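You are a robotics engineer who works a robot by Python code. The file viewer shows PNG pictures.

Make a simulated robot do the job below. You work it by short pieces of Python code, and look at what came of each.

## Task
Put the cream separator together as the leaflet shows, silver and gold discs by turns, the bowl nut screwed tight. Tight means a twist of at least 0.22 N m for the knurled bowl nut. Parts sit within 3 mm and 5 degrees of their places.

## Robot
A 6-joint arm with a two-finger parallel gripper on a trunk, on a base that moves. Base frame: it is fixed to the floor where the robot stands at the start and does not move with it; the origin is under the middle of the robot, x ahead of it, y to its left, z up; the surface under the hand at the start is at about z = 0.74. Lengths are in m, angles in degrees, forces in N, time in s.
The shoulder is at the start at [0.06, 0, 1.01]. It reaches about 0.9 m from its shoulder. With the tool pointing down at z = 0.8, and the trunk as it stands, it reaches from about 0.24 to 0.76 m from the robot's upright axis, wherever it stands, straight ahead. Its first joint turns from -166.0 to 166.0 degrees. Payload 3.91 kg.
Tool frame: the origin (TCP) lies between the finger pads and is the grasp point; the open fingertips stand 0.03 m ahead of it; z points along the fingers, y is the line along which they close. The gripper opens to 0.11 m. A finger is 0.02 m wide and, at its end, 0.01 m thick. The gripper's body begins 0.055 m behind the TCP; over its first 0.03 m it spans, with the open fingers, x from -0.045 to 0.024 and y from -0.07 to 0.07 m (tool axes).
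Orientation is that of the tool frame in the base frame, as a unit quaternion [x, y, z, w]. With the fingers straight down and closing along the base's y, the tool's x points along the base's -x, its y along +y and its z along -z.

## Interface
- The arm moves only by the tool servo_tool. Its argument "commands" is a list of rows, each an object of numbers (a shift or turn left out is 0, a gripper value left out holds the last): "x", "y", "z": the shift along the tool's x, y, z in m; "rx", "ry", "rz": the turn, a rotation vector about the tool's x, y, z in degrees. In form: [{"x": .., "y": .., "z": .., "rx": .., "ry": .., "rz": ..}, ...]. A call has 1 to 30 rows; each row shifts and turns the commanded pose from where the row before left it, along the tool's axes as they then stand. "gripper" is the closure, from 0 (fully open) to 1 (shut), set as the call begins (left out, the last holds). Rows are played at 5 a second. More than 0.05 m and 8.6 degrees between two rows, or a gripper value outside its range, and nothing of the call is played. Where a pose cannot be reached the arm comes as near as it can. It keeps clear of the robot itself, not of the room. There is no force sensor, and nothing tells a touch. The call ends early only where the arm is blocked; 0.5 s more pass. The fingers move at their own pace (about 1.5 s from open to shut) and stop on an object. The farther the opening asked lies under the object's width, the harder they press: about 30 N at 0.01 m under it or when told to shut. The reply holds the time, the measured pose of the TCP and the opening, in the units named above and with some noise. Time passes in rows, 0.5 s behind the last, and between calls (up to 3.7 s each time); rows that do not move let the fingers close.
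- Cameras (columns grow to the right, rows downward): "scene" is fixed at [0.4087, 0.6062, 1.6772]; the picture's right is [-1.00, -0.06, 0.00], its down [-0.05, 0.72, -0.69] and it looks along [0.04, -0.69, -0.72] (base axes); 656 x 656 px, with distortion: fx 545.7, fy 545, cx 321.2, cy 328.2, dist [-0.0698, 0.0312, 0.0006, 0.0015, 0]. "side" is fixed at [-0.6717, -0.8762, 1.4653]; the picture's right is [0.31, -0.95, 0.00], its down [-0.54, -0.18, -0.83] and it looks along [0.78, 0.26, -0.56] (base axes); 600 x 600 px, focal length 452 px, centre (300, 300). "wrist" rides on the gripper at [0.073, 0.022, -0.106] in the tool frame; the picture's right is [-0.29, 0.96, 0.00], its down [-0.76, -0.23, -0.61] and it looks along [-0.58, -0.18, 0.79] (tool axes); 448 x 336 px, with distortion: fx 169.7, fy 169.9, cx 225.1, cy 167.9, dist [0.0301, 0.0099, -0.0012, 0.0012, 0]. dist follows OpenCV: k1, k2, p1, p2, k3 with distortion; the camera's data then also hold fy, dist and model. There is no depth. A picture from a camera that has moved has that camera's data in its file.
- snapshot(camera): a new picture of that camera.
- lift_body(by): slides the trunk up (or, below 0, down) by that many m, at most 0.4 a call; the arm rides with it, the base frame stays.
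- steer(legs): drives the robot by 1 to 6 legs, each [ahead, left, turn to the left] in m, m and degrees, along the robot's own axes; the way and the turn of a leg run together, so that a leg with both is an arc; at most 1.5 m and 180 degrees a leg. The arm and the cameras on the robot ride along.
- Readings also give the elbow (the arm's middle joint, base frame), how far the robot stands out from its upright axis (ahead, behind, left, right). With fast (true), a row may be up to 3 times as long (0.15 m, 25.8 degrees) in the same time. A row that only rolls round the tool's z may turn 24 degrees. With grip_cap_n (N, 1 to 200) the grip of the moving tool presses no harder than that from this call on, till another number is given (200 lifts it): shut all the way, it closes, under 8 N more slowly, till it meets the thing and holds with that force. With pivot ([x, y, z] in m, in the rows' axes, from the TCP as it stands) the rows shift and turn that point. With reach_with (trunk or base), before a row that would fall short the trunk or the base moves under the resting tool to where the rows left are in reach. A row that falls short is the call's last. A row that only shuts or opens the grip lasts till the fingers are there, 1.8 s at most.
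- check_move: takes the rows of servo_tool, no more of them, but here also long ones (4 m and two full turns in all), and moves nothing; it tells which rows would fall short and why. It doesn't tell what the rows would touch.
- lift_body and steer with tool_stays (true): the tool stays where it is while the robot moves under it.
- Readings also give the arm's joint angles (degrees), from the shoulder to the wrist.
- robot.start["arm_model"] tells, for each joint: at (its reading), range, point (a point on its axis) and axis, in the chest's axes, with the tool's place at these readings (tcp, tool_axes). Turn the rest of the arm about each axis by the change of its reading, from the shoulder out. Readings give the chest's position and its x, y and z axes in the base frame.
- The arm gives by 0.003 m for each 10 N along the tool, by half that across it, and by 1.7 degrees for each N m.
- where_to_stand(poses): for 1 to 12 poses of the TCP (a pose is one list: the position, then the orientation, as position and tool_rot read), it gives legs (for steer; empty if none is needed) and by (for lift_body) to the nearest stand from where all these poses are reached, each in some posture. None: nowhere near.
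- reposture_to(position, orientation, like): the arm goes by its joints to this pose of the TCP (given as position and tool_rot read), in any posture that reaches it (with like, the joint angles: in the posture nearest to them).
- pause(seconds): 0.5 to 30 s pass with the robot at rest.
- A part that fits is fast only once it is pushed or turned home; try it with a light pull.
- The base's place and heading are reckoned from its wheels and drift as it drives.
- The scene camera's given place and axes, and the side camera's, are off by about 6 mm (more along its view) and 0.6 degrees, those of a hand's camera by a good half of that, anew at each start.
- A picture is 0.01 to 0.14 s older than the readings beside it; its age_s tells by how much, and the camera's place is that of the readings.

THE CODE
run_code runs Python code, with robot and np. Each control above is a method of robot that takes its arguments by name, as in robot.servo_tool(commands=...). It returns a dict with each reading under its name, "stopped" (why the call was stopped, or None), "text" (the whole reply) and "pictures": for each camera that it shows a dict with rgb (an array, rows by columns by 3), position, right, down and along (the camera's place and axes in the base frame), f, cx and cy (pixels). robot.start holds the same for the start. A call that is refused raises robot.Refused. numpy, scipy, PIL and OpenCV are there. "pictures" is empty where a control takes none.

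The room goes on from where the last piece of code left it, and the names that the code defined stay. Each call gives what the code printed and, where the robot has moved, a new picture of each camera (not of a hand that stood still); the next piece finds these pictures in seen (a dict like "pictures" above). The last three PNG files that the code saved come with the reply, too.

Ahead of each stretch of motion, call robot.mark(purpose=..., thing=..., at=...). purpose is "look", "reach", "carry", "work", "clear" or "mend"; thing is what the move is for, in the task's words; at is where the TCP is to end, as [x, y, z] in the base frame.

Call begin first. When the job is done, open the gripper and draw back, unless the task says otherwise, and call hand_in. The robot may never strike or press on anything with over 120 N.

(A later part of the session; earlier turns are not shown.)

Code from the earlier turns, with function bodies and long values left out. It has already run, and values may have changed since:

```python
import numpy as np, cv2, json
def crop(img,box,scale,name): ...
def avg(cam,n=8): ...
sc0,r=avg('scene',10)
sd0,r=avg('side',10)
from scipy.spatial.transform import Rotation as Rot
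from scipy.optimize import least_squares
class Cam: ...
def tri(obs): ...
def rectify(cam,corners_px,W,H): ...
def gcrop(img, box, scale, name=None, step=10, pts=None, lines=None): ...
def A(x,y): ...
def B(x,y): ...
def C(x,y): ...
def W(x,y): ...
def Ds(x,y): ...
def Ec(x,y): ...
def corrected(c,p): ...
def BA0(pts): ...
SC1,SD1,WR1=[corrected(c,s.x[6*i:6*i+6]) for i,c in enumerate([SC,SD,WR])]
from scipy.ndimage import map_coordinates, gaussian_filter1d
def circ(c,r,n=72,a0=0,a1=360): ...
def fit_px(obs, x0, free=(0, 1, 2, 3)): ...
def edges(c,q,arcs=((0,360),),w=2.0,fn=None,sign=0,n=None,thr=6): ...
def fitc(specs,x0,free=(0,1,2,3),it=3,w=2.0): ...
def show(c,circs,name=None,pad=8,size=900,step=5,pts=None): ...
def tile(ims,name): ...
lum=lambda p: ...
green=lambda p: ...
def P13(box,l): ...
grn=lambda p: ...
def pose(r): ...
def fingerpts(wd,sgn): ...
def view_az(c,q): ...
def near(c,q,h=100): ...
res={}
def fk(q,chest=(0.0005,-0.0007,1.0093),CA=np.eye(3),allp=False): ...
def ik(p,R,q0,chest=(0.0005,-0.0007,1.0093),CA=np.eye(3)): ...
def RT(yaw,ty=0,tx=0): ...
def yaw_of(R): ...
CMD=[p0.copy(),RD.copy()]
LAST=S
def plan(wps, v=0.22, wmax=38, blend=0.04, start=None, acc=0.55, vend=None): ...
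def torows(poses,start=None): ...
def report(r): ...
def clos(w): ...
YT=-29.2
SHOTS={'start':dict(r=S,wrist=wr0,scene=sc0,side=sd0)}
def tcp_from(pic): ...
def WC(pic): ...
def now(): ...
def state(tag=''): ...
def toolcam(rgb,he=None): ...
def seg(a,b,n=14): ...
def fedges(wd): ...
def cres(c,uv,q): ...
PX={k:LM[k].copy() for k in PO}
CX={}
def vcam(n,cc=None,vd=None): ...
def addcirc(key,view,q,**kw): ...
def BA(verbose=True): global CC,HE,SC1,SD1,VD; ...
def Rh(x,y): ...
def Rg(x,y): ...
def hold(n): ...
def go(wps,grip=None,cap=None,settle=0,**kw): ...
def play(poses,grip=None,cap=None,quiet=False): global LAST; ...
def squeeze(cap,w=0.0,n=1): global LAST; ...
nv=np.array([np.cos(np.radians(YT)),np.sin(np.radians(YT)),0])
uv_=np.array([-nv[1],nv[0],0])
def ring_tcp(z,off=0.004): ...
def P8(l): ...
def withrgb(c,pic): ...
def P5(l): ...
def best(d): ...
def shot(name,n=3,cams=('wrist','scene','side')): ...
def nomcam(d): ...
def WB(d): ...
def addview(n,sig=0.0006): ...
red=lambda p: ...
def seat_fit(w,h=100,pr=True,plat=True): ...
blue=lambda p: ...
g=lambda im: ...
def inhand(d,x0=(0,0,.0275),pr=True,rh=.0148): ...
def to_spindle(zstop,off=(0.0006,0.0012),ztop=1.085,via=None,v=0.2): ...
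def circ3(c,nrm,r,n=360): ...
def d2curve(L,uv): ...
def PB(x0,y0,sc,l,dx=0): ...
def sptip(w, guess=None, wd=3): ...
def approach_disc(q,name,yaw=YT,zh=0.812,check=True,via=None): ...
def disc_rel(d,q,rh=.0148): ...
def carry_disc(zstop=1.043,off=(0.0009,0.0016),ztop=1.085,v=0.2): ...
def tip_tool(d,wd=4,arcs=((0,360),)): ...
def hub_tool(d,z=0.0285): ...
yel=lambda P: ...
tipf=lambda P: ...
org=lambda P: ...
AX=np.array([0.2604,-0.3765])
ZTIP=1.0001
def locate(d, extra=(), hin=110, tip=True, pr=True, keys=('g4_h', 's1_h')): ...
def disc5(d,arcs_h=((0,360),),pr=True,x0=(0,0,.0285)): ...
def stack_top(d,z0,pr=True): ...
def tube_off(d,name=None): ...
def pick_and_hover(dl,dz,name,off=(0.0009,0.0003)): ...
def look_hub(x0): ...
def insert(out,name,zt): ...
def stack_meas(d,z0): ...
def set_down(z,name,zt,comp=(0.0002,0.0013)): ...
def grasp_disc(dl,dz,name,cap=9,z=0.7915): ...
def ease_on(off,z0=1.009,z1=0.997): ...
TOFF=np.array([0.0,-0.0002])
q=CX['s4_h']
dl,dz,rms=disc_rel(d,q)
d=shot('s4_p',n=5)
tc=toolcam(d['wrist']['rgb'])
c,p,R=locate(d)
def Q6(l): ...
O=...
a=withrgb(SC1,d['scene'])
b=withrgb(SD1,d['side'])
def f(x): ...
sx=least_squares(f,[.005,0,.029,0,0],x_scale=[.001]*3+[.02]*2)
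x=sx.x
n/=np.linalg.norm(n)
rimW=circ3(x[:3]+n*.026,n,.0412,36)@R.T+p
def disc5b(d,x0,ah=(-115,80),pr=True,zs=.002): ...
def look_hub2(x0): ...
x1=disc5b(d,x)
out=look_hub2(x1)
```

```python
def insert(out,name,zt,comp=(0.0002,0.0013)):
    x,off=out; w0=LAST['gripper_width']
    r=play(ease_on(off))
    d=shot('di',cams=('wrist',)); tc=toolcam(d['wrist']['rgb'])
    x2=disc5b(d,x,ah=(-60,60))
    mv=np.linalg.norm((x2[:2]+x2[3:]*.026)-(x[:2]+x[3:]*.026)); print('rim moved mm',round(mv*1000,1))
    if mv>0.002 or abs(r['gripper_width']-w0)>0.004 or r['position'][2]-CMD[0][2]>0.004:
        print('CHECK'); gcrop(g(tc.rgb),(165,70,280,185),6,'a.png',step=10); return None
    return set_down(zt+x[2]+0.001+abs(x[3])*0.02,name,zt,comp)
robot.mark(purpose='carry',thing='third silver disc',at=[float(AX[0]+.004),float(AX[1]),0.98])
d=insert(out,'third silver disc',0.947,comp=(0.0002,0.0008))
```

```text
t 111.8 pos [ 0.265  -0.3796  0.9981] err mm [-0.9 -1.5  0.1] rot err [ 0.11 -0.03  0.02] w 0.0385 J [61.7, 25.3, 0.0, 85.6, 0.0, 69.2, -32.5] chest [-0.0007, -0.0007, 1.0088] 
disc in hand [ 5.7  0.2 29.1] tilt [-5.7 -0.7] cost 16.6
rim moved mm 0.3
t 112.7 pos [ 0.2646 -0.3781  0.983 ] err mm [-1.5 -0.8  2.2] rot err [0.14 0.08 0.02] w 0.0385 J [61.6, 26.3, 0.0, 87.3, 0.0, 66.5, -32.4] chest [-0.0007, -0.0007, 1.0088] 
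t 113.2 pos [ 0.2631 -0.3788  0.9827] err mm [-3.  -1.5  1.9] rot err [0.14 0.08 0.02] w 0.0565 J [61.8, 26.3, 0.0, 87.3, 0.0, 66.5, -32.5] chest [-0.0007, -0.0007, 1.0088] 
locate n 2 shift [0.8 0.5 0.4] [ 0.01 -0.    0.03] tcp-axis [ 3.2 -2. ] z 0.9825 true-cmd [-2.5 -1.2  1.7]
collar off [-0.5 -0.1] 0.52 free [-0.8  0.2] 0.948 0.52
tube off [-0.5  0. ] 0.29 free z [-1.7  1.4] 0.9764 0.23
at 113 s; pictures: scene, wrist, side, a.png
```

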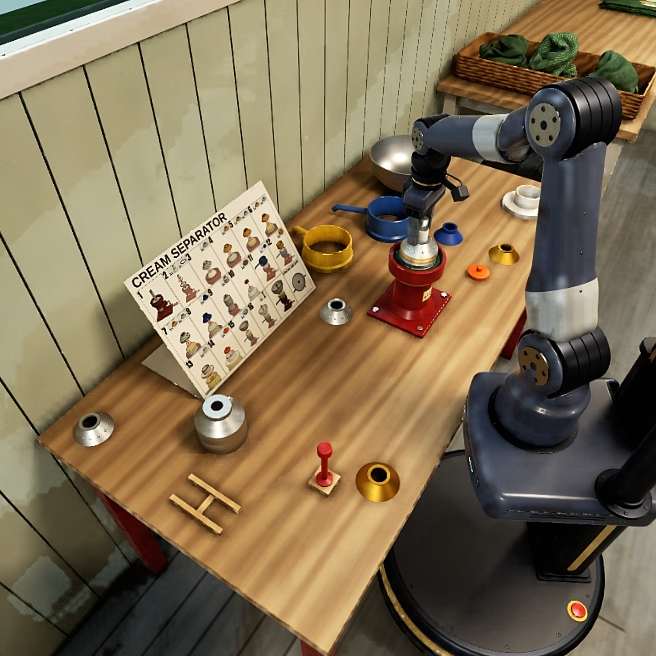

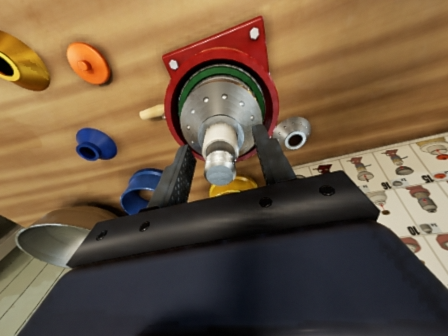

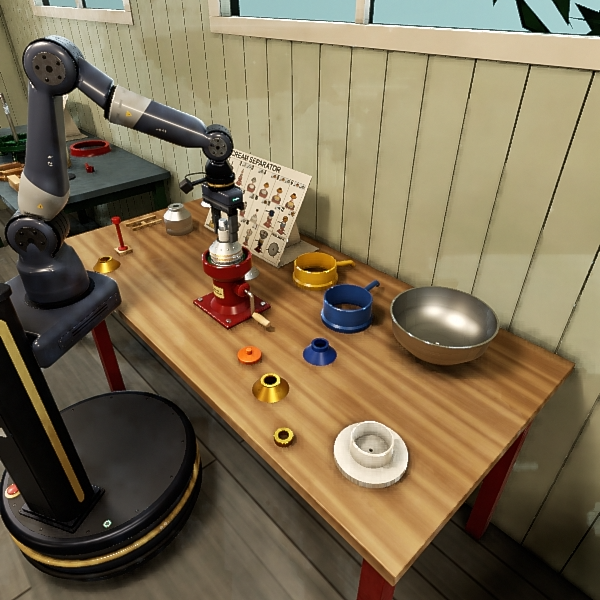

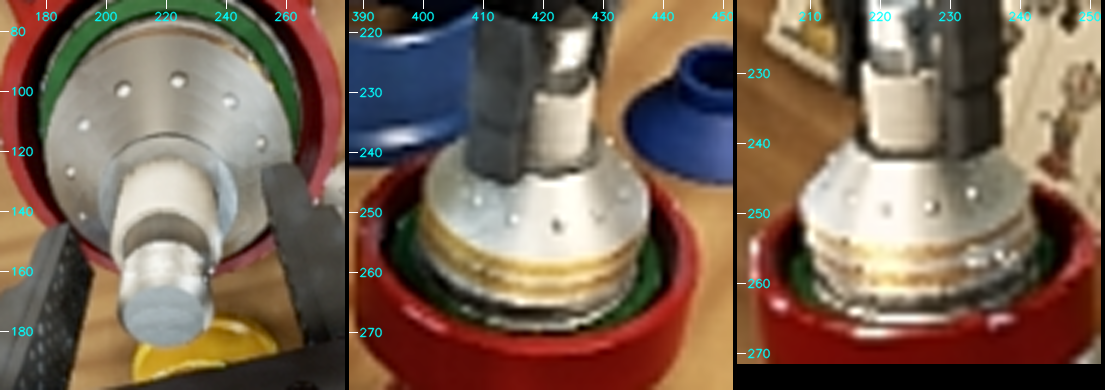

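```python
def take_disc(dl,dz,name,twist=22.5,z=0.7915):
    r=go([(np.r_[CMD[0][:2]+dl,z-0.5*dz],None)],v=0.05,grip=clos(0.053))
    r=squeeze(9)
    robot.mark(purpose='carry',thing=name,at=[float(AX[0]),float(AX[1]),0.985])
    c=CMD[0].copy(); R_=CMD[1].copy()
    r=play([(c+[0,0,h],R_) for h in(0.002,0.004,0.007)])
    if r['gripper_width']>0.0406:
        print('corner hold, regrip')
        robot.mark(purpose='mend',thing=name,at=[float(v) for v in c])
        play([(c+[0,0,0.0025],R_)],quiet=True)
        R2=Rot.from_euler('z',twist,degrees=True).as_matrix()@R_; Rm=Rot.from_euler('z',twist/2,degrees=True).as_matrix()@R_
        play([(c+[0,0,0.0035],R_),(c+[0,0,0.003],Rm),(c,R2)],grip=clos(0.055),quiet=True)
        squeeze(9)
        robot.mark(purpose='carry',thing=name,at=[float(AX[0]),float(AX[1]),0.985])
        r=play([(c+[0,0,h],R2) for h in(0.002,0.004,0.007)])
    d=shot('dg',cams=('wrist',)); x=disc5b(d,[0,0,.029,0,0],ah=(-180,180))
    tc=toolcam(d['wrist']['rgb']); n=np.array([x[3],x[4],1.])
    gcrop(g(tc.rgb),(175,80,270,175),4,'b.png',step=10,lines=[tc.proj(np.vstack([circ3(x[:3],n,.0149,24),circ3(x[:3]+n*.026,n,.0412,24)]))])
    return x
def carry_disc(zstop=1.046,off=(0.0009,0.0016),ztop=1.085,v=0.2,yaw=YT,via=None):
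    a=np.r_[AX+off,0]; c=CMD[0].copy(); dirv=(c[:2]-a[:2]); L=np.linalg.norm(dirv); dirv/=L
    wp=[(c+[0,0,0.11],None)]+(via or [])+[(np.r_[a[:2]+dirv*min(0.125,0.6*L),ztop-0.008],RT(yaw)),(a+[0,0,ztop],None),(a+[0,0,zstop],None)]
    return plan(wp,v=v,blend=0.035,vend=(0.055,ztop-zstop+0.01),acc=0.35)
def bring_disc(x,off=(0.0007,0.0006),yaw=YT,via=None):
    off=np.array(off)-(RT(yaw)@[x[0],0,0])[:2]
    r=play(carry_disc(1.046,off=off,yaw=yaw,via=via))
    d=shot('dt',cams=('wrist',)); x=disc5b(d,x,ah=(-180,180)); c,p,R=locate(d,tip=False)
    o=(p+R@x[:3])[:2]-AX; print('over tip, off',(o*1000).round(1))
    if np.linalg.norm(o)>0.009 or r['gripper_width']<0.036: print('CHECK'); return None
    xy=CMD[0][:2]-(o if np.linalg.norm(o)>0.002 else 0)
    go([(np.r_[xy,1.04],None),(np.r_[xy,1.011],None)],v=0.045,settle=2)
    return look_hub2(x)
q=CX['g3_h']
r=approach_disc(q,'third gold disc',yaw=-7,check=True)
d=shot('g3_h',cams=('wrist',)); dl,dz,rms=disc_rel(d,q)
if rms<0.4 and np.linalg.norm(dl)<0.006: x=take_disc(dl,dz,'third gold disc')
```

```text
t 118.3 pos [0.3402 0.0969 0.8111] err mm [ 0.2 -1.7 -0.9] rot err [-0.22  0.13  0.  ] w 0.0565 J [-19.3, 33.1, 0.0, 120.6, -0.2, 26.5, 26.3] chest [-0.0001, 0.0012, 1.01] 
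hole [0.3399 0.0989 0.765  0.0148] 0.13 free z 0.7657 tcp [0.3393 0.0975 0.8116] delta [0.6 1.3] dz -0.4
t 119.4 pos [0.3411 0.0977 0.7909] err mm [ 0.6 -2.2 -0.8] rot err [-0.21  0.24  0.  ] w 0.0533 J [-19.3, 37.0, 0.0, 120.2, -0.3, 23.1, 26.4] chest [-0.0001, 0.0012, 1.01] 
t 120.8 pos [0.3403 0.0981 0.7956] err mm [-0.2 -1.8  3.9] rot err [-0.36 -0.21  0.12] w 0.041 J [-19.4, 36.5, 0.0, 120.5, -0.7, 22.9, 26.8] chest [-0.0004, 0.001, 1.0101] 
t 122.0 pos [0.3397 0.0987 0.7995] err mm [-0.8 -1.2  0.8] rot err [ 0.11 -0.12  0.12] w 0.0356 J [-19.2, 35.5, 0.0, 120.7, 0.3, 23.6, 25.7] chest [-0.0001, 0.0012, 1.01] 
disc in hand [ 1.2  0.7 27.3] tilt [ 6.2 -0.1] cost 25.5
at 124 s; pictures: scene, wrist, side, b.png
```

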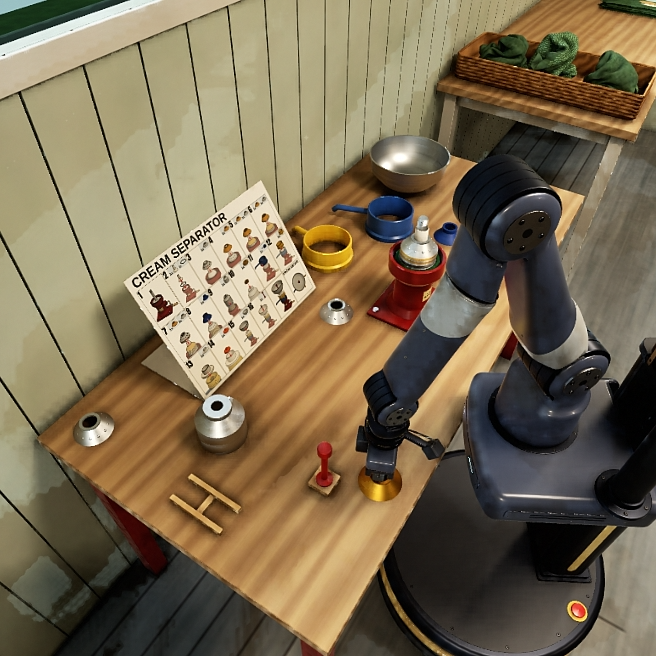

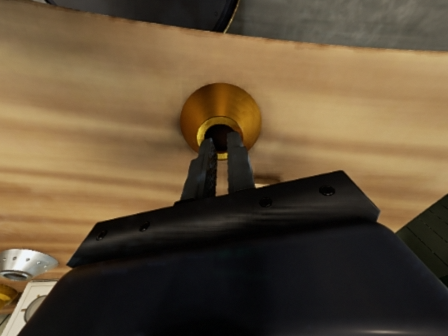

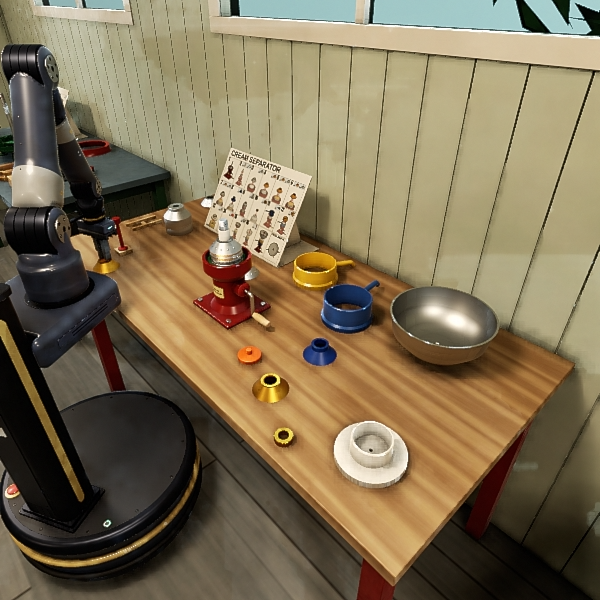

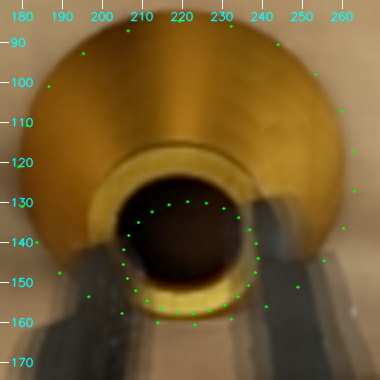

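```python
d=shot('g3_s',cams=('wrist',)); w=WB(d); p,R=best(d)
g0=w.onz((219.3,137.5),0.765)[0]
h=fitc([(w,dict(sign=1,arcs=near(w,g0,75)))],np.r_[g0,.0149],free=(0,1),w=3)
rim=fitc([(w,dict(arcs=near(w,g0,80)))],np.r_[g0[:2],.7393,.0412],free=(0,1),w=3)
print(h[:2],rim[:2],p)
dl=(h[0][:2]+rim[0][:2])/2-p[:2]; print(dl)
robot.mark(purpose='mend',thing='third gold disc',at=[float(h[0][0]),float(h[0][1]),0.792])
play([(np.r_[CMD[0][:2]+dl*k,0.7995],CMD[1].copy()) for k in(0.3,0.7,1.0)],grip=clos(0.053),quiet=True)
def grip_test(cap=7):
    r=squeeze(cap)
    c=CMD[0].copy(); R_=CMD[1].copy()
    r=play([(c+[0,0,h],R_) for h in(0.002,0.004,0.007,0.008)])
    d=shot('dg',cams=('wrist',)); x=disc5b(d,[0,0,.029,0,0],ah=(-180,180))
    tc=toolcam(d['wrist']['rgb']); n=np.array([x[3],x[4],1.])
    gcrop(g(tc.rgb),(175,80,270,175),5,'b.png',step=10,lines=[tc.proj(np.vstack([circ3(x[:3],n,.0149,24),circ3(x[:3]+n*.026,n,.0412,24)]))])
    return x
go([(np.r_[CMD[0][:2],0.7915],None)],v=0.03)
x=grip_test(8)
```

```text
(array([0.33582533, 0.09828465, 0.765     , 0.0149    ]), np.float64(0.15965844089668194)) (array([0.33576763, 0.09857042, 0.7393    , 0.0412    ]), np.float64(0.2890350904619792)) [0.33952997 0.09860966 0.79953442]
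[-0.0037335  -0.00018212]
t 125.6 pos [0.3372 0.1001 0.7913] err mm [ 0.4  0.4 -0.2] rot err [-0.34  0.14 -0.11] w 0.053 J [-19.7, 36.8, 0.0, 120.7, -0.4, 22.7, 27.2] chest [-0.0, 0.0012, 1.01] 
t 126.9 pos [0.3367 0.1001 0.7946] err mm [-0.1  0.4  3.1] rot err [0.13 0.22 0.  ] w 0.039 J [-19.6, 36.4, 0.0, 120.7, 0.3, 23.0, 26.4] chest [-0.0005, 0.0011, 1.0101] 
t 128.0 pos [0.3372 0.0978 0.8005] err mm [ 0.4 -1.9  1. ] rot err [0.01 0.23 0.  ] w 0.0387 J [-19.3, 35.1, 0.0, 121.0, 0.0, 24.1, 26.4] chest [-0.0001, 0.0012, 1.01] 
disc in hand [ 1.2 -0.2 29.4] tilt [0.4 0.3] cost 10.6
at 128 s; pictures: scene, wrist, side, b.png
```

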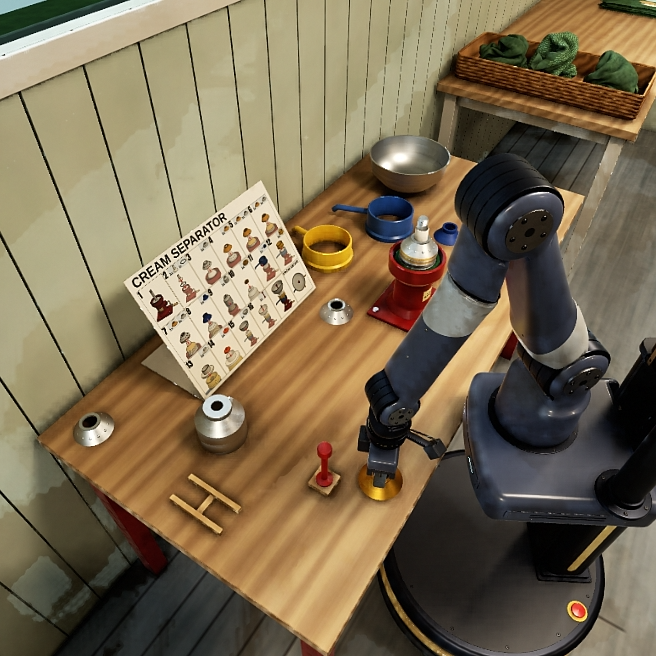

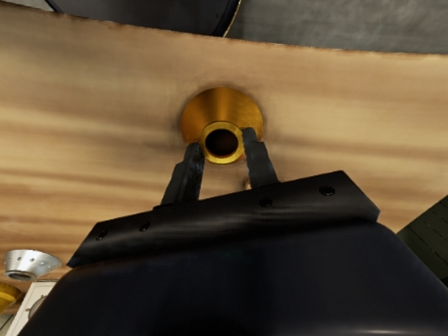

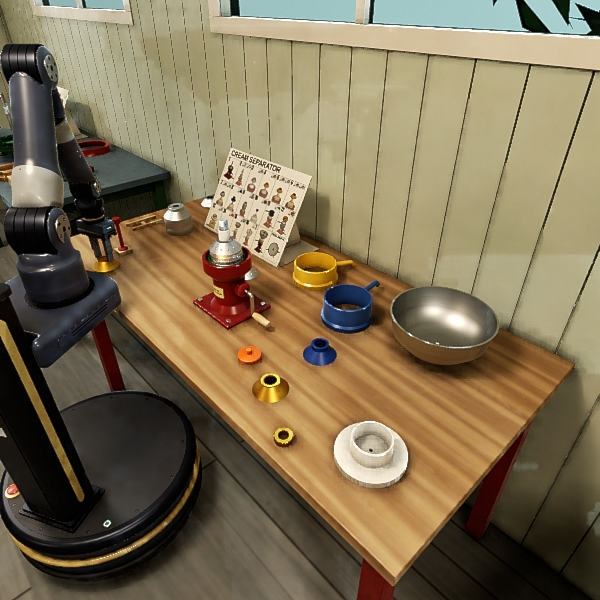

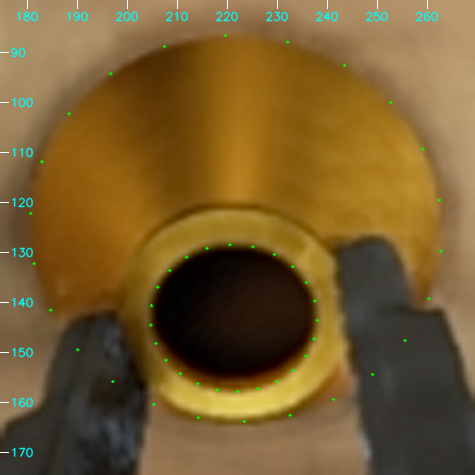

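```python
robot.mark(purpose='carry',thing='third gold disc',at=[float(AX[0]),float(AX[1]),0.985])
out=bring_disc(x)
```

```text
t 133.5 pos [ 0.2613 -0.3798  1.0468] err mm [-0.8 -3.3  0.8] rot err [ 0.11 -0.03  0.13] w 0.0387 J [62.1, 21.9, 0.0, 81.4, 0.1, 76.7, -32.9] chest [-0.0007, -0.0004, 1.0092] 
disc in hand [ 0.2 -0.1 29.7] tilt [ 0.9 -0.6] cost 15.4
locate n 3 shift [0.2 1.  0.3] [0.   0.04 0.02] tcp-axis [ 0.4 -1.2] z 1.0472 true-cmd [-1.3 -1.2  1.2]
over tip, off [ 0.2 -1.1]
t 135.0 pos [ 0.2625 -0.376   1.0103] err mm [ 0.4  0.5 -0.7] rot err [ 0.11 -0.03  0.13] w 0.0387 J [61.9, 23.9, 0.0, 85.2, 0.1, 71.0, -32.7] chest [-0.0007, -0.0004, 1.0092] 
locate n 3 shift [0.4 0.4 0.5] [-0.02  0.   -0.02] tcp-axis [1.7 0.1] z 1.0116 true-cmd [-0.1  0.   0.6]
disc in hand [ 1.3  0.2 28.2] tilt [-1.6 -1.1] cost 19.0
hub off [0.7 1. ] z 0.9794
at 135 s; pictures: scene, wrist, side, a.png
```

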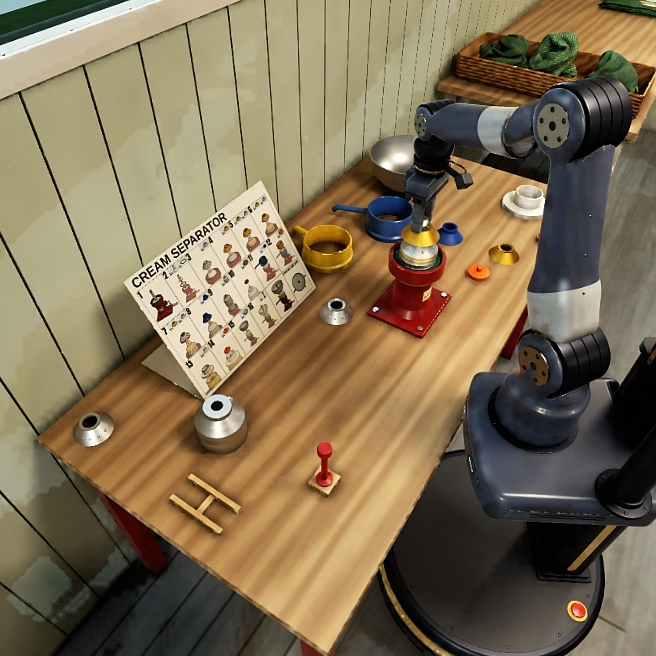

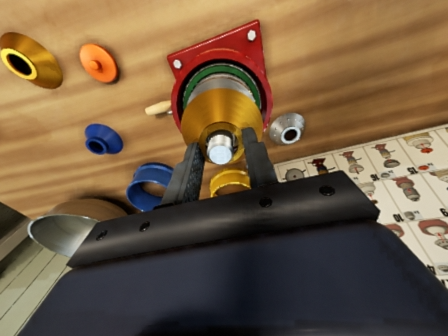

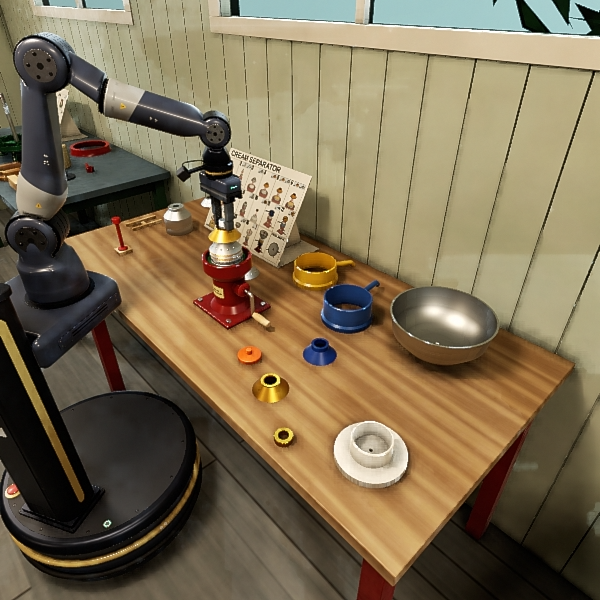

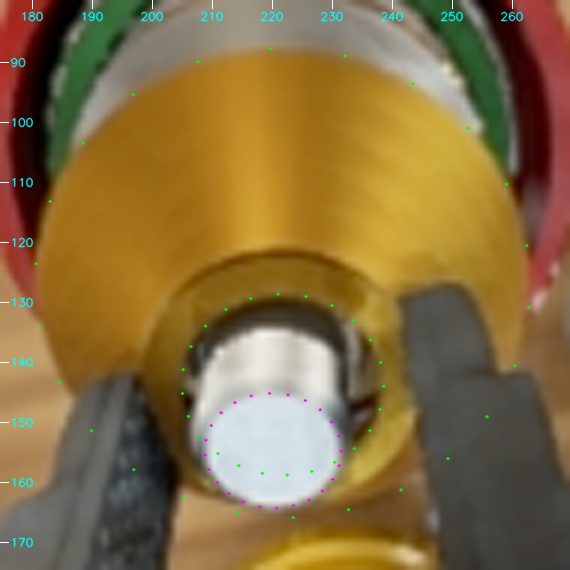

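```python
out=(np.array([0.0007,0,0.0291,0,0]),np.array([0.001,0.0005]))
d=insert(out,'third gold disc',0.952,comp=(0.0003,0.001))
```

```text
t 136.9 pos [ 0.261  -0.3791  0.9985] err mm [-0.1 -2.1  0.5] rot err [ 0.11 -0.03  0.13] w 0.0387 J [62.0, 24.9, 0.0, 86.2, 0.1, 69.0, -32.9] chest [-0.0007, -0.0004, 1.0092] 
disc in hand [ 1.5  0.2 27.8] tilt [-1.8 -1.2] cost 14.5
rim moved mm 0.4
t 137.7 pos [ 0.2625 -0.3775  0.9821] err mm [ 1.1 -1.5  0. ] rot err [ 0.11 -0.03  0.13] w 0.0387 J [61.8, 25.9, 0.0, 87.7, 0.1, 66.4, -32.6] chest [-0.0007, -0.0004, 1.0092] 
t 138.3 pos [ 0.2625 -0.3772  0.9816] err mm [ 1.1 -1.2 -0.5] rot err [ 0.11 -0.03  0.13] w 0.0553 J [61.8, 25.9, 0.0, 87.8, 0.1, 66.4, -32.7] chest [-0.0006, -0.0004, 1.0092] 
locate n 1 shift [0.3 0.1 0.1] [ 0.01 -0.02  0.01] tcp-axis [ 2.  -0.2] z 0.9821 true-cmd [ 0.9 -0.7  0. ]
collar off [ 1.6 -1.1] 0.39 free [ 1.5 -1. ] 0.9523 0.3
tube off [ 0.6 -0.6] 0.51 free z [-0.1  0.2] 0.9747 0.5
at 138 s; pictures: scene, wrist, side, a.png
```

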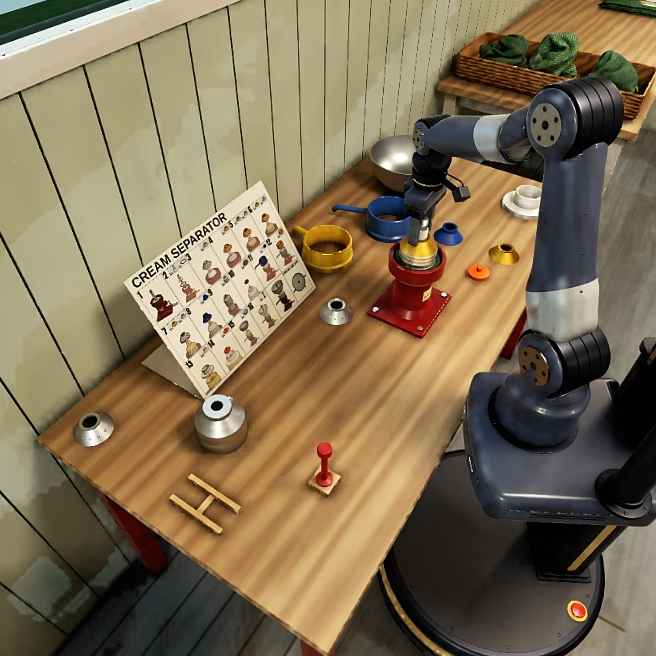

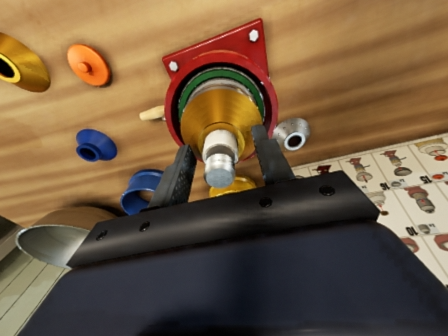

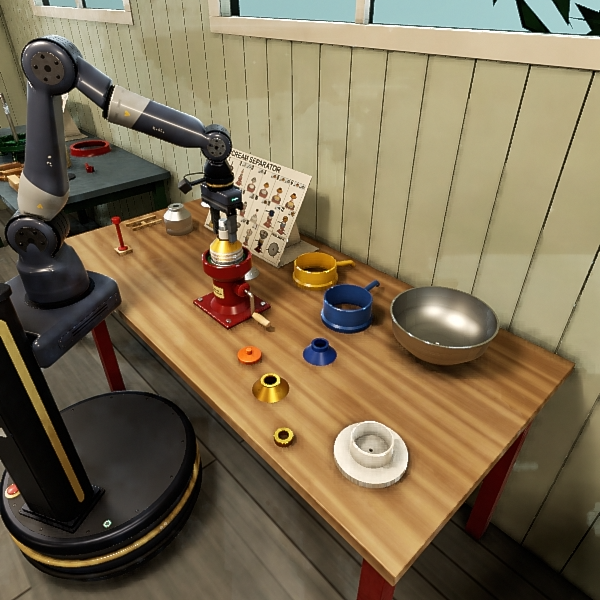

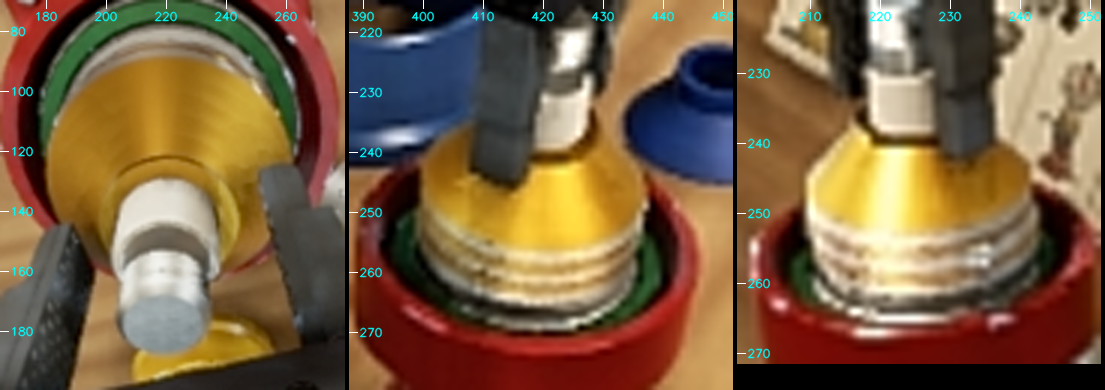

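```python
def un(P): P=np.atleast_2d(P); return np.c_[P[:,:2]@uv_[:2],P[:,:2]@nv[:2],P[:,2]].round(3)
def xy(u,n): return (u*uv_+n*nv)[:2]
print('back-left leg foot',un(SC1.onz([(152,573),(168,562),(145,566)],0)))
print('back-right leg foot',un(SD1.onz([(467,531),(478,540),(484,534)],0)),'front-right foot',un(SC1.onz([(501,356),(510,359)],0)))
for n_,c,uv in [('BL',SC1,(38,438)),('FR',SC1,(584,196)),('FR',SD1,(393,585)),('BR',SD1,(574,366)),('front',SC1,(400,548)),('left',SC1,(190,550))]: print(n_,un(c.onz(uv,.739)))
print('chest top',SC1.onz([(503,497),(472,380),(467,420),(470,450),(480,480)],.842).round(3))
for uv in[(120,303),(45,367),(118,285)]:
    dd=SD1.ray(uv)[0]; t=(-0.125-SD1.pos[1])/dd[1]; print('side face pt',(SD1.pos+t*dd).round(3))
# front-left leg seen from the side: intersect with the plane n=0.2
for uv in[(93,330),(104,322),(113,389),(125,389)]:
    dd=SD1.ray(uv)[0]
    for nn in(0.2,0.25):
        t=(nn-SD1.pos@nv)/(dd@nv); print(uv,nn,un(SD1.pos+t*dd))
s5=fitc([(SC1,dict(sign=1))],np.r_[res['s5'][0][:2],.765,.0148],free=(0,1),w=2)[0]; print(s5,un(s5[:3]))
q5=Rot.from_matrix(RT(YT)).as_quat()
print(robot.where_to_stand(poses=[[*s5[:2],0.79,*q5],[*AX,1.085,*q5],[*AX,0.98,*q5]])['text'])
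```

```text
back-left leg foot [[0.518 0.807 0.   ]
 [0.467 0.79  0.   ]
 [0.515 0.84  0.   ]]
back-right leg foot [[-0.877  0.795  0.   ]
 [-0.917  0.794  0.   ]
 [-0.92   0.827  0.   ]] front-right foot [[-0.873  0.237  0.   ]
 [-0.878  0.2    0.   ]]
BL [[0.544 0.863 0.739]]
FR [[-0.944  0.173  0.739]]
FR [[-0.954  0.161  0.739]]
BR [[-0.95   0.855  0.739]]
front [[0.341 0.154 0.739]]
left [[0.542 0.454 0.739]]
chest top [[ 0.143  0.17   0.842]
 [ 0.165 -0.072  0.842]
 [ 0.185  0.022  0.842]
 [ 0.187  0.084  0.842]
 [ 0.176  0.141  0.842]]
side face pt [ 0.12  -0.125  0.787]
side face pt [-0.142 -0.125  0.789]
side face pt [ 0.129 -0.125  0.837]
(93, 330) 0.2 [[0.468 0.2   0.381]]
(93, 330) 0.25 [[0.687 0.25  0.229]]
(104, 322) 0.2 [[0.285 0.2   0.521]]
(104, 322) 0.25 [[0.479 0.25  0.389]]
(113, 389) 0.2 [[0.453 0.2   0.073]]
(113, 389) 0.25 [[ 0.671  0.25  -0.122]]
(125, 389) 0.2 [[0.275 0.2   0.205]]
(125, 389) 0.25 [[0.468 0.25  0.028]]
[0.91383533 0.02260518 0.765      0.0148    ] [[0.466 0.787 0.765]]
legs: [[0.225, 0.0, 0.0]]
by: 0.1
at 138 s; pictures: scene, wrist, side
```

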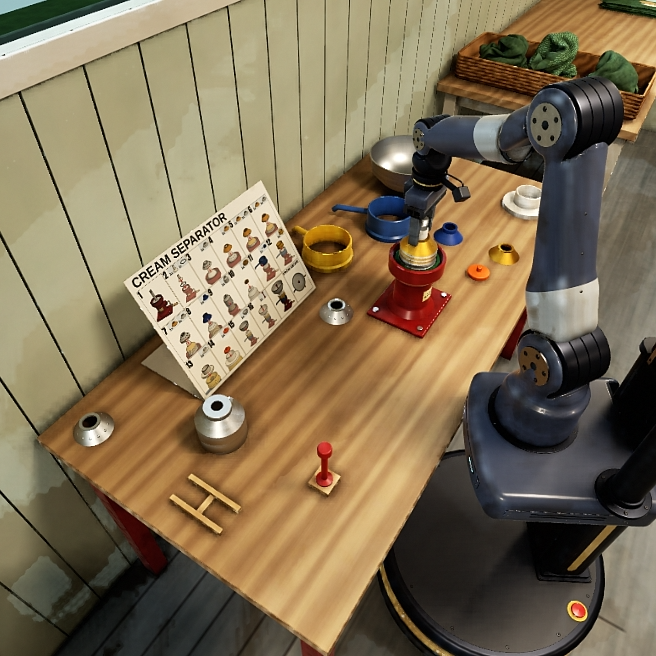

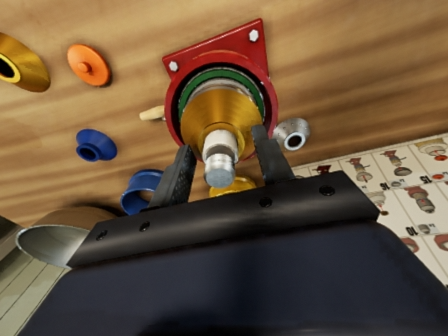

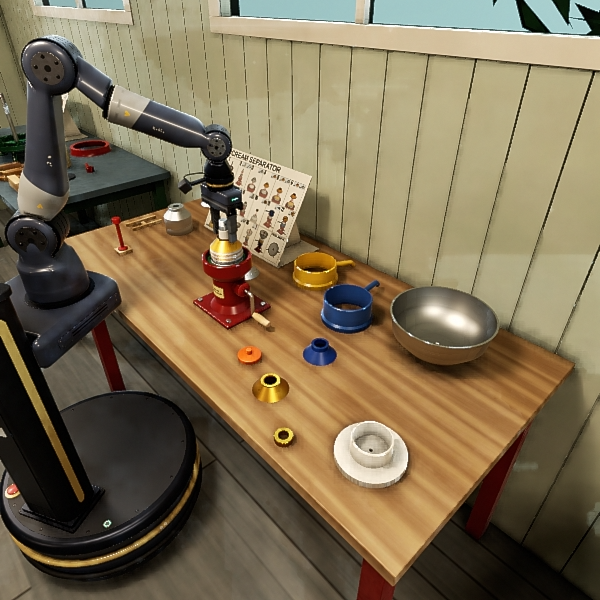

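```python
def line_nz(ua,ub):
    A_=[];b_=[]
    for c,u2 in((SC1,ua),(SD1,ub)):
        dd=c.ray(u2).mean(0); v=np.array([dd@nv,dd[2]]); nrm=np.array([-v[1],v[0]]); A_.append(nrm); b_.append(nrm@[c.pos@nv,c.pos[2]])
    return np.linalg.solve(A_,b_)
tile([gcrop(sc0['rgb'],(0,0,260,130),3,step=20),gcrop(sd0['rgb'],(195,0,455,90),3,step=20)],'a.png')
print('sill lower',line_nz([(0,99),(120,50)],[(300,42),(500,59)]))
print('wall foot',un(SC1.onz([(20,652),(60,622),(100,590)],0)), un(SD1.onz([(590,590),(520,535)],0)))
```

```text
sill lower [0.8680882 1.347726 ]
wall foot [[0.88  0.96  0.   ]
 [0.766 0.929 0.   ]
 [0.64  0.9   0.   ]] [[-1.219  0.901  0.   ]
 [-1.002  0.91   0.   ]]
at 138 s; pictures: a.png
```

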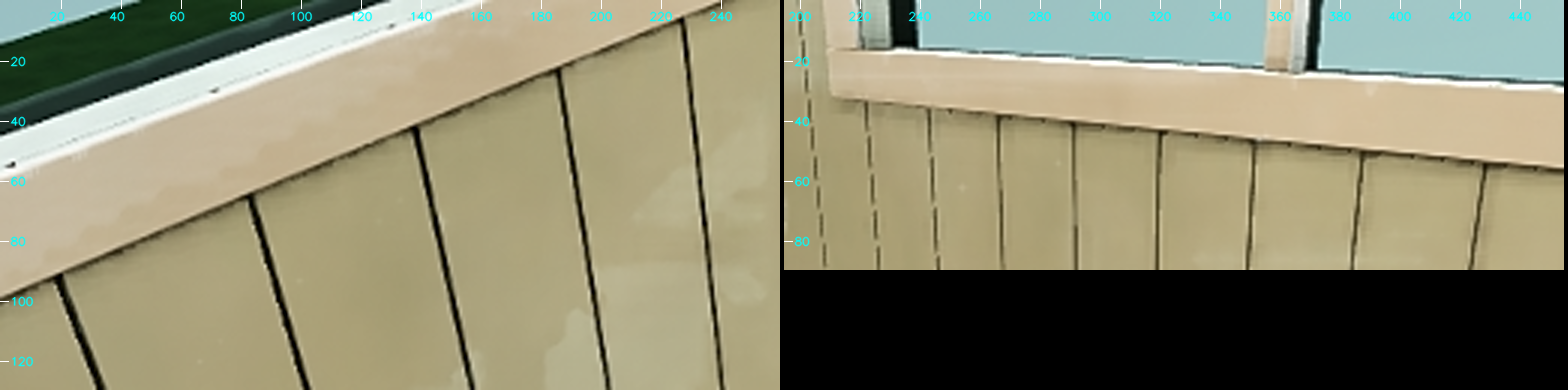

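```python
robot.mark(purpose='clear',thing='third gold disc',at=[float(AX[0]),float(AX[1]),1.055])
r=robot.lift_body(by=0.073); LAST=r; CMD[0]=CMD[0]+[0,0,0.073]; report(r)
robot.mark(purpose='reach',thing='fourth silver disc',at=[float(s5[0]),float(s5[1]),0.792])
if r['position'][2]>1.045:
    r=robot.steer(legs=[[0.19,0,0]]); LAST=r; print(r['text'])
    CMD[0]=CMD[0]+[0.19,0,0]
    d=shot('drv1',n=4)
```

```text
t 139.8 pos [ 0.2617 -0.3775  1.0542] err mm [ 0.3 -1.5 -0.9] rot err [ 0.11 -0.03  0.13] w 0.0553 J [61.9, 26.0, 0.0, 87.8, 0.1, 66.2, -32.7] chest [0.0002, -0.0007, 1.0825] 
t: 141.4
position: [0.4506, -0.3772, 1.0564]
tool_rot: [0.251, 0.968, 0.001, 0.0]
gripper_width: 0.0553
joint angles: [61.9, 26.0, 0.0, 87.8, 0.1, 66.3, -32.7]
elbow: [0.3116, -0.1164, 1.4226]
trunk travel left (down, up): [-0.523, 0.067]
robot x, y, heading: [0.1886, 0.0003, -0.1]
stands out: [0.313, 0.296, 0.296, 0.438]
chest position: [0.1896, -0.0, 1.0829]
chest axes: [[1.0, 0.0001, 0.0005], [-0.0001, 1.0, 0.0004], [-0.0005, -0.0004, 1.0]]
at 141 s; pictures: scene, wrist, side
```

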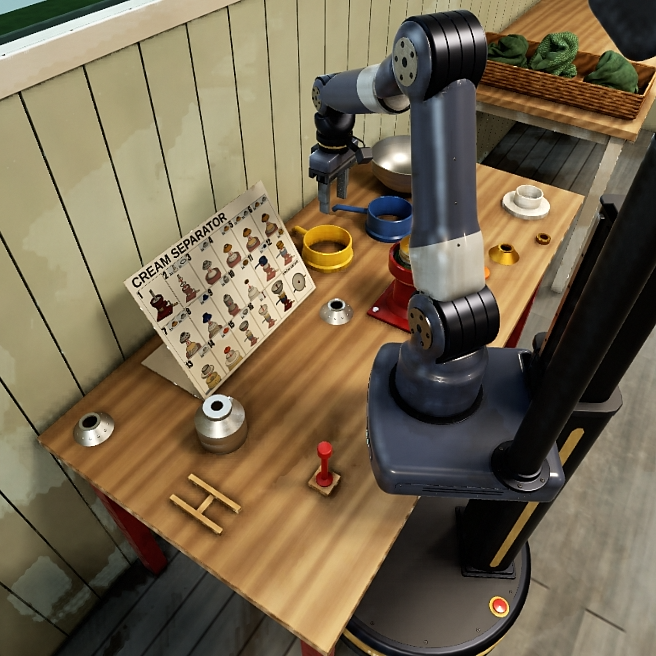

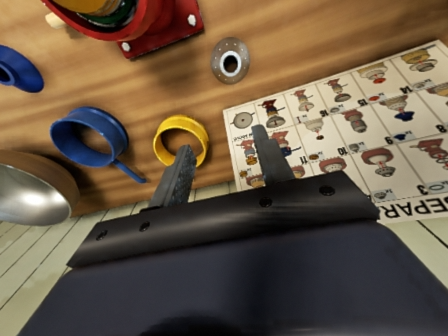

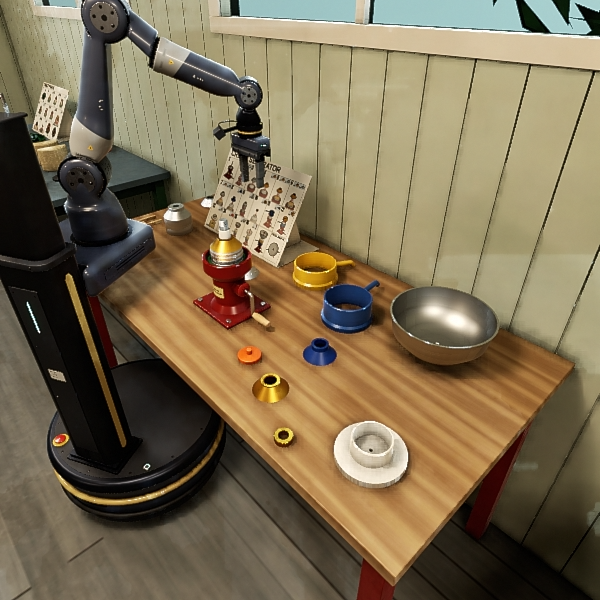

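```python
DR=np.zeros(3)   # world minus reckoned base frame: x, y, turn (rad, about the robot's place)
best0=best
def best(d):
    p,R=best0(d); dr=d.get('dr',np.zeros(3)); c=np.r_[d['r']['robot x, y, heading'][:2],0]; Q=Rot.from_rotvec([0,0,dr[2]]).as_matrix()
    return Q@(p-c)+c+[dr[0],dr[1],0],Q@R
def shot(name,n=3,cams=('wrist','scene','side')):
    d=dict(r=LAST,cmd=(CMD[0].copy(),CMD[1].copy()),dr=DR.copy())
    for c in cams: d[c]=avg(c,n)[0]
    SHOTS[name]=d; return d
w=WB(d); print((fitc([(w,dict(sign=1))],CX['s1_h'],free=(0,1),w=4)[0]-CX['s1_h']).round(4), w.proj(PX['boltB']),w.proj(PX['L2']))
def P3(u,n,z): return np.r_[xy(u,n),z]
ps=plan([(P3(0.28,0.585,1.01),None),(P3(0.45,0.64,0.96),None),(np.r_[s5[:2],0.885],None),(np.r_[s5[:2],0.812],None)],blend=0.06,vend=(0.08,0.03))
t=robot.check_move(commands=torows(ps))['text']; print(len(ps),t)
print(ik(*ps[-1],LAST['joint angles'],np.array(LAST['chest position'])),ik(np.r_[s5[:2],.79],RT(YT),LAST['joint angles'],np.array(LAST['chest position'])))
if 'every row' in t:
    r=play(ps+[ps[-1]]*2)
    d=shot('s5_h',cams=('wrist',)); dl,dz,rms=disc_rel(d,s5)
```

```text
[-0.0006 -0.0005  0.      0.    ] [[ 152.73244087 -108.39572898]] [[222.72184514 110.49460456]]
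22 every row is in reach
(array([-1.9, 83. ,  0. , 26.4,  0. , 70.6, 31.1]), np.float64(0.0)) (array([-1.9, 85.6,  0. , 25. ,  0. , 69.4, 31.1]), np.float64(0.0))
t 147.0 pos [0.9142 0.0223 0.8142] err mm [ 0.4 -0.3  2.2] rot err [ 0.11 -0.03  0.13] w 0.0553 J [-1.9, 82.6, 0.0, 26.8, 0.1, 70.5, 31.1] chest [0.1926, 0.0001, 1.083] 
hole [0.9154 0.0226 0.765  0.0148] 0.15 free z 0.7654 tcp [0.9153 0.0226 0.8133] delta [ 0.1 -0.1] dz 1.3
at 147 s; pictures: scene, wrist, side
```

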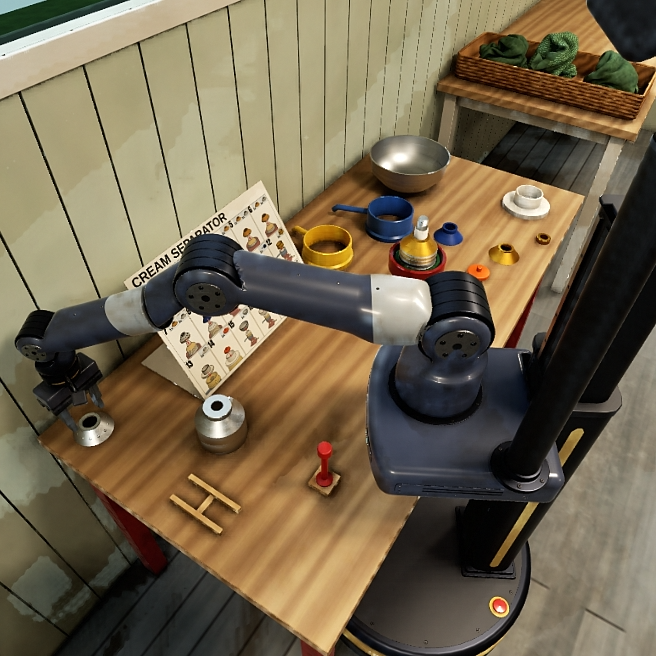

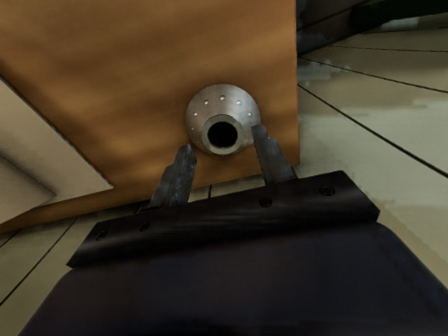

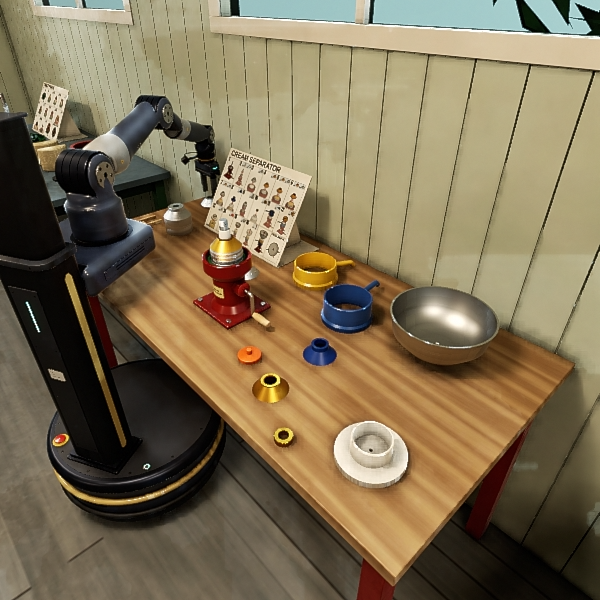

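```python
def dimples(d,x,name=None):
    tc=toolcam(d['wrist']['rgb']); n=np.array([x[3],x[4],1.]); n/=np.linalg.norm(n)
    e1=np.cross([0,1,0],n); e1/=np.linalg.norm(e1); e2=np.cross(n,e1)
    az=np.radians(np.arange(-100,80,0.5)); rr=np.linspace(.026,.037,23)
    P=x[:3]+n*(0.0023+(rr[:,None,None]-.021)*1.173)+rr[:,None,None]*(np.cos(az)[None,:,None]*e1+np.sin(az)[None,:,None]*e2)
    uv=tc.proj(P.reshape(-1,3)).reshape(len(rr),len(az),2); L=tc.rgb.mean(2)
    U=map_coordinates(L,[uv[...,1],uv[...,0]],order=1); U=U-gaussian_filter1d(U,14,axis=1)
    pr=gaussian_filter1d((U**2).mean(0),4)
    from scipy.signal import find_peaks
    pk=find_peaks(pr,distance=36,prominence=pr.max()*.12)[0]
    return np.degrees(az[pk]).round(1)
for n_,z in(('s2_h',.047),('s2_l',.029),('s3_h',.047),('s4_h',.047),('s5_h',.048)):
    dd=SHOTS[n_]; tc=toolcam(dd['wrist']['rgb']); h=fitc([(tc,dict(sign=1))],[0,0,z,.0149],free=(0,1),w=4)[0]
    a_=dimples(dd,np.r_[h[:3],0,0]); print(n_,a_,(a_%30).round(0))
a_=dimples(SHOTS['s4_p'],x1); print('s4 rolled',a_,(a_%30).round(0))
```

```text
s2_h [-91.  -61.5 -32.5  -3.5  26.   55.5] [29. 28. 28. 26. 26. 26.]
s2_l [-85.5 -61.5 -33.   -3.5  25.5  55.5] [ 4. 28. 27. 26. 26. 26.]
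s3_h [-90.  -60.5 -31.   -1.5  28.   57.5] [ 0. 30. 29. 28. 28. 28.]
s4_h [-80.  -50.5 -21.    8.   37.   67. ] [10. 10.  9.  8.  7.  7.]
s5_h [-71.  -41.5 -12.5  16.5  45.5] [19. 18. 18. 16. 16.]
s4 rolled [-66.5 -36.5  -6.5  23.   52. ] [24. 24. 24. 23. 22.]
at 147 s; pictures: none, as the robot has not moved
```

```python
go([(np.r_[CMD[0][:2]+dl,0.7908],None)],v=0.05,grip=clos(0.053))
x=grip_test(8); print(dimples(SHOTS['dg'],x)%30)
```

```text
t 148.0 pos [0.9136 0.0235 0.7929] err mm [-0.4  1.   2.1] rot err [0.06 0.22 0.02] w 0.0525 J [-1.9, 84.6, 0.0, 26.3, 0.1, 69.2, 31.1] chest [0.1927, 0.0002, 1.083] 
t 149.4 pos [0.9141 0.0223 0.7941] err mm [ 0.1 -0.2  3.3] rot err [-0.25 -0.05  0.02] w 0.0402 J [-1.9, 84.4, 0.0, 26.5, -0.1, 68.9, 31.2] chest [0.1923, 0.0001, 1.083] 
t 150.6 pos [0.9144 0.0221 0.8004] err mm [ 0.4 -0.4  1.6] rot err [-0.11  0.03  0.02] w 0.0404 J [-1.9, 83.8, 0.0, 26.7, -0.1, 69.3, 31.2] chest [0.1927, 0.0002, 1.083] 
disc in hand [-2.  -0.6 33.2] tilt [ 1.4 -0.3] cost 24.2
[17.  17.  17.5 17.  17.5]
at 151 s; pictures: scene, wrist, side, b.png
```

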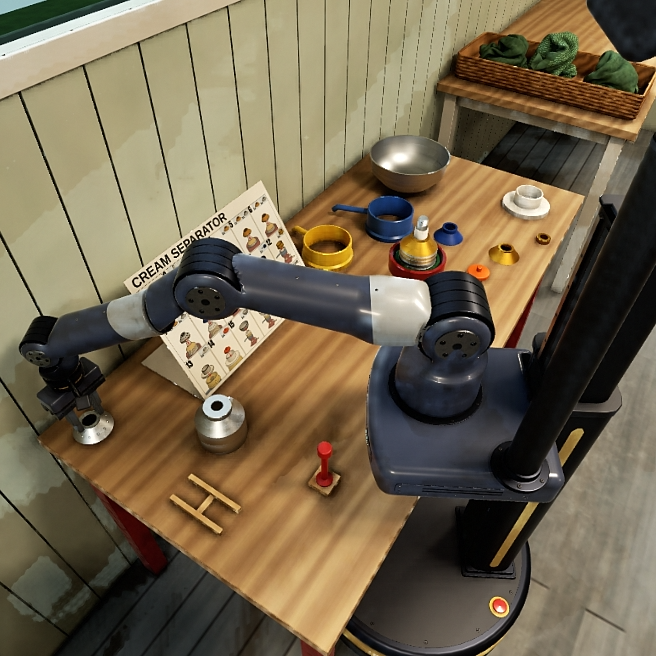

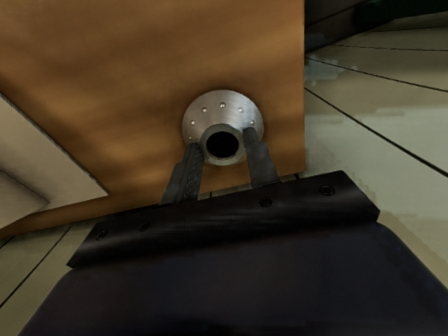

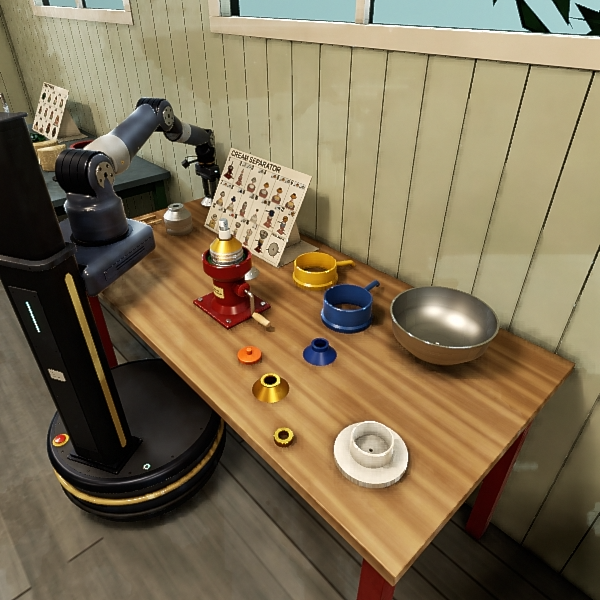

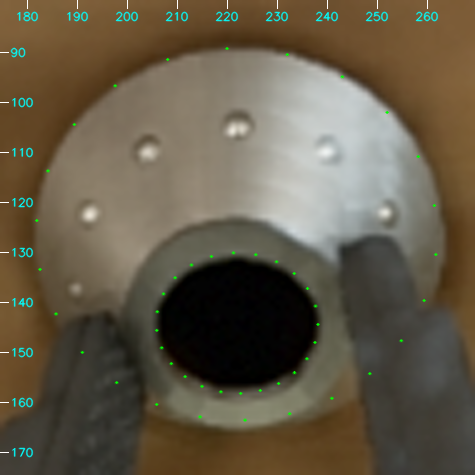

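```python
def regrip(twist,name,z=0.7908,dxy=(0,0)):
    c=np.r_[CMD[0][:2],z]; R_=CMD[1].copy(); Rz=lambda a:Rot.from_euler('z',a,degrees=True).as_matrix()
    robot.mark(purpose='mend',thing=name,at=[float(v) for v in c])
    play([(c+[0,0,0.005],R_),(c+[0,0,0.003],R_)],quiet=True)
    c=c+np.r_[dxy,0]
    play([(c+[0,0,0.004],R_),(c+[0,0,0.003],Rz(twist/2)@R_),(c,Rz(twist)@R_)],grip=clos(0.053),quiet=True)
    return grip_test(8)
x=regrip(-8.7,'fourth silver disc'); print(dimples(SHOTS['dg'],np.array([0,0,.029,0,0]))%30)
```

```text
t 153.8 pos [0.9156 0.0208 0.7946] err mm [ 1.6 -1.7  3.8] rot err [-0.11  0.04 -0.27] w 0.0388 J [-1.8, 85.0, 0.0, 25.3, 0.0, 69.5, 40.0] chest [0.1923, 0.0001, 1.083] 
t 154.8 pos [0.914  0.0218 0.7993] err mm [ 0.  -0.7  0.5] rot err [-0.07  0.15 -0.27] w 0.0388 J [-1.9, 84.4, 0.0, 25.6, 0.0, 69.9, 40.0] chest [0.1927, 0.0002, 1.083] 
disc in hand [-0.5 -0.6 33.3] tilt [ 1.  -0.6] cost 24.9
[10.   9.   8.   7.   6.   5.5]
at 155 s; pictures: scene, wrist, side, b.png
```

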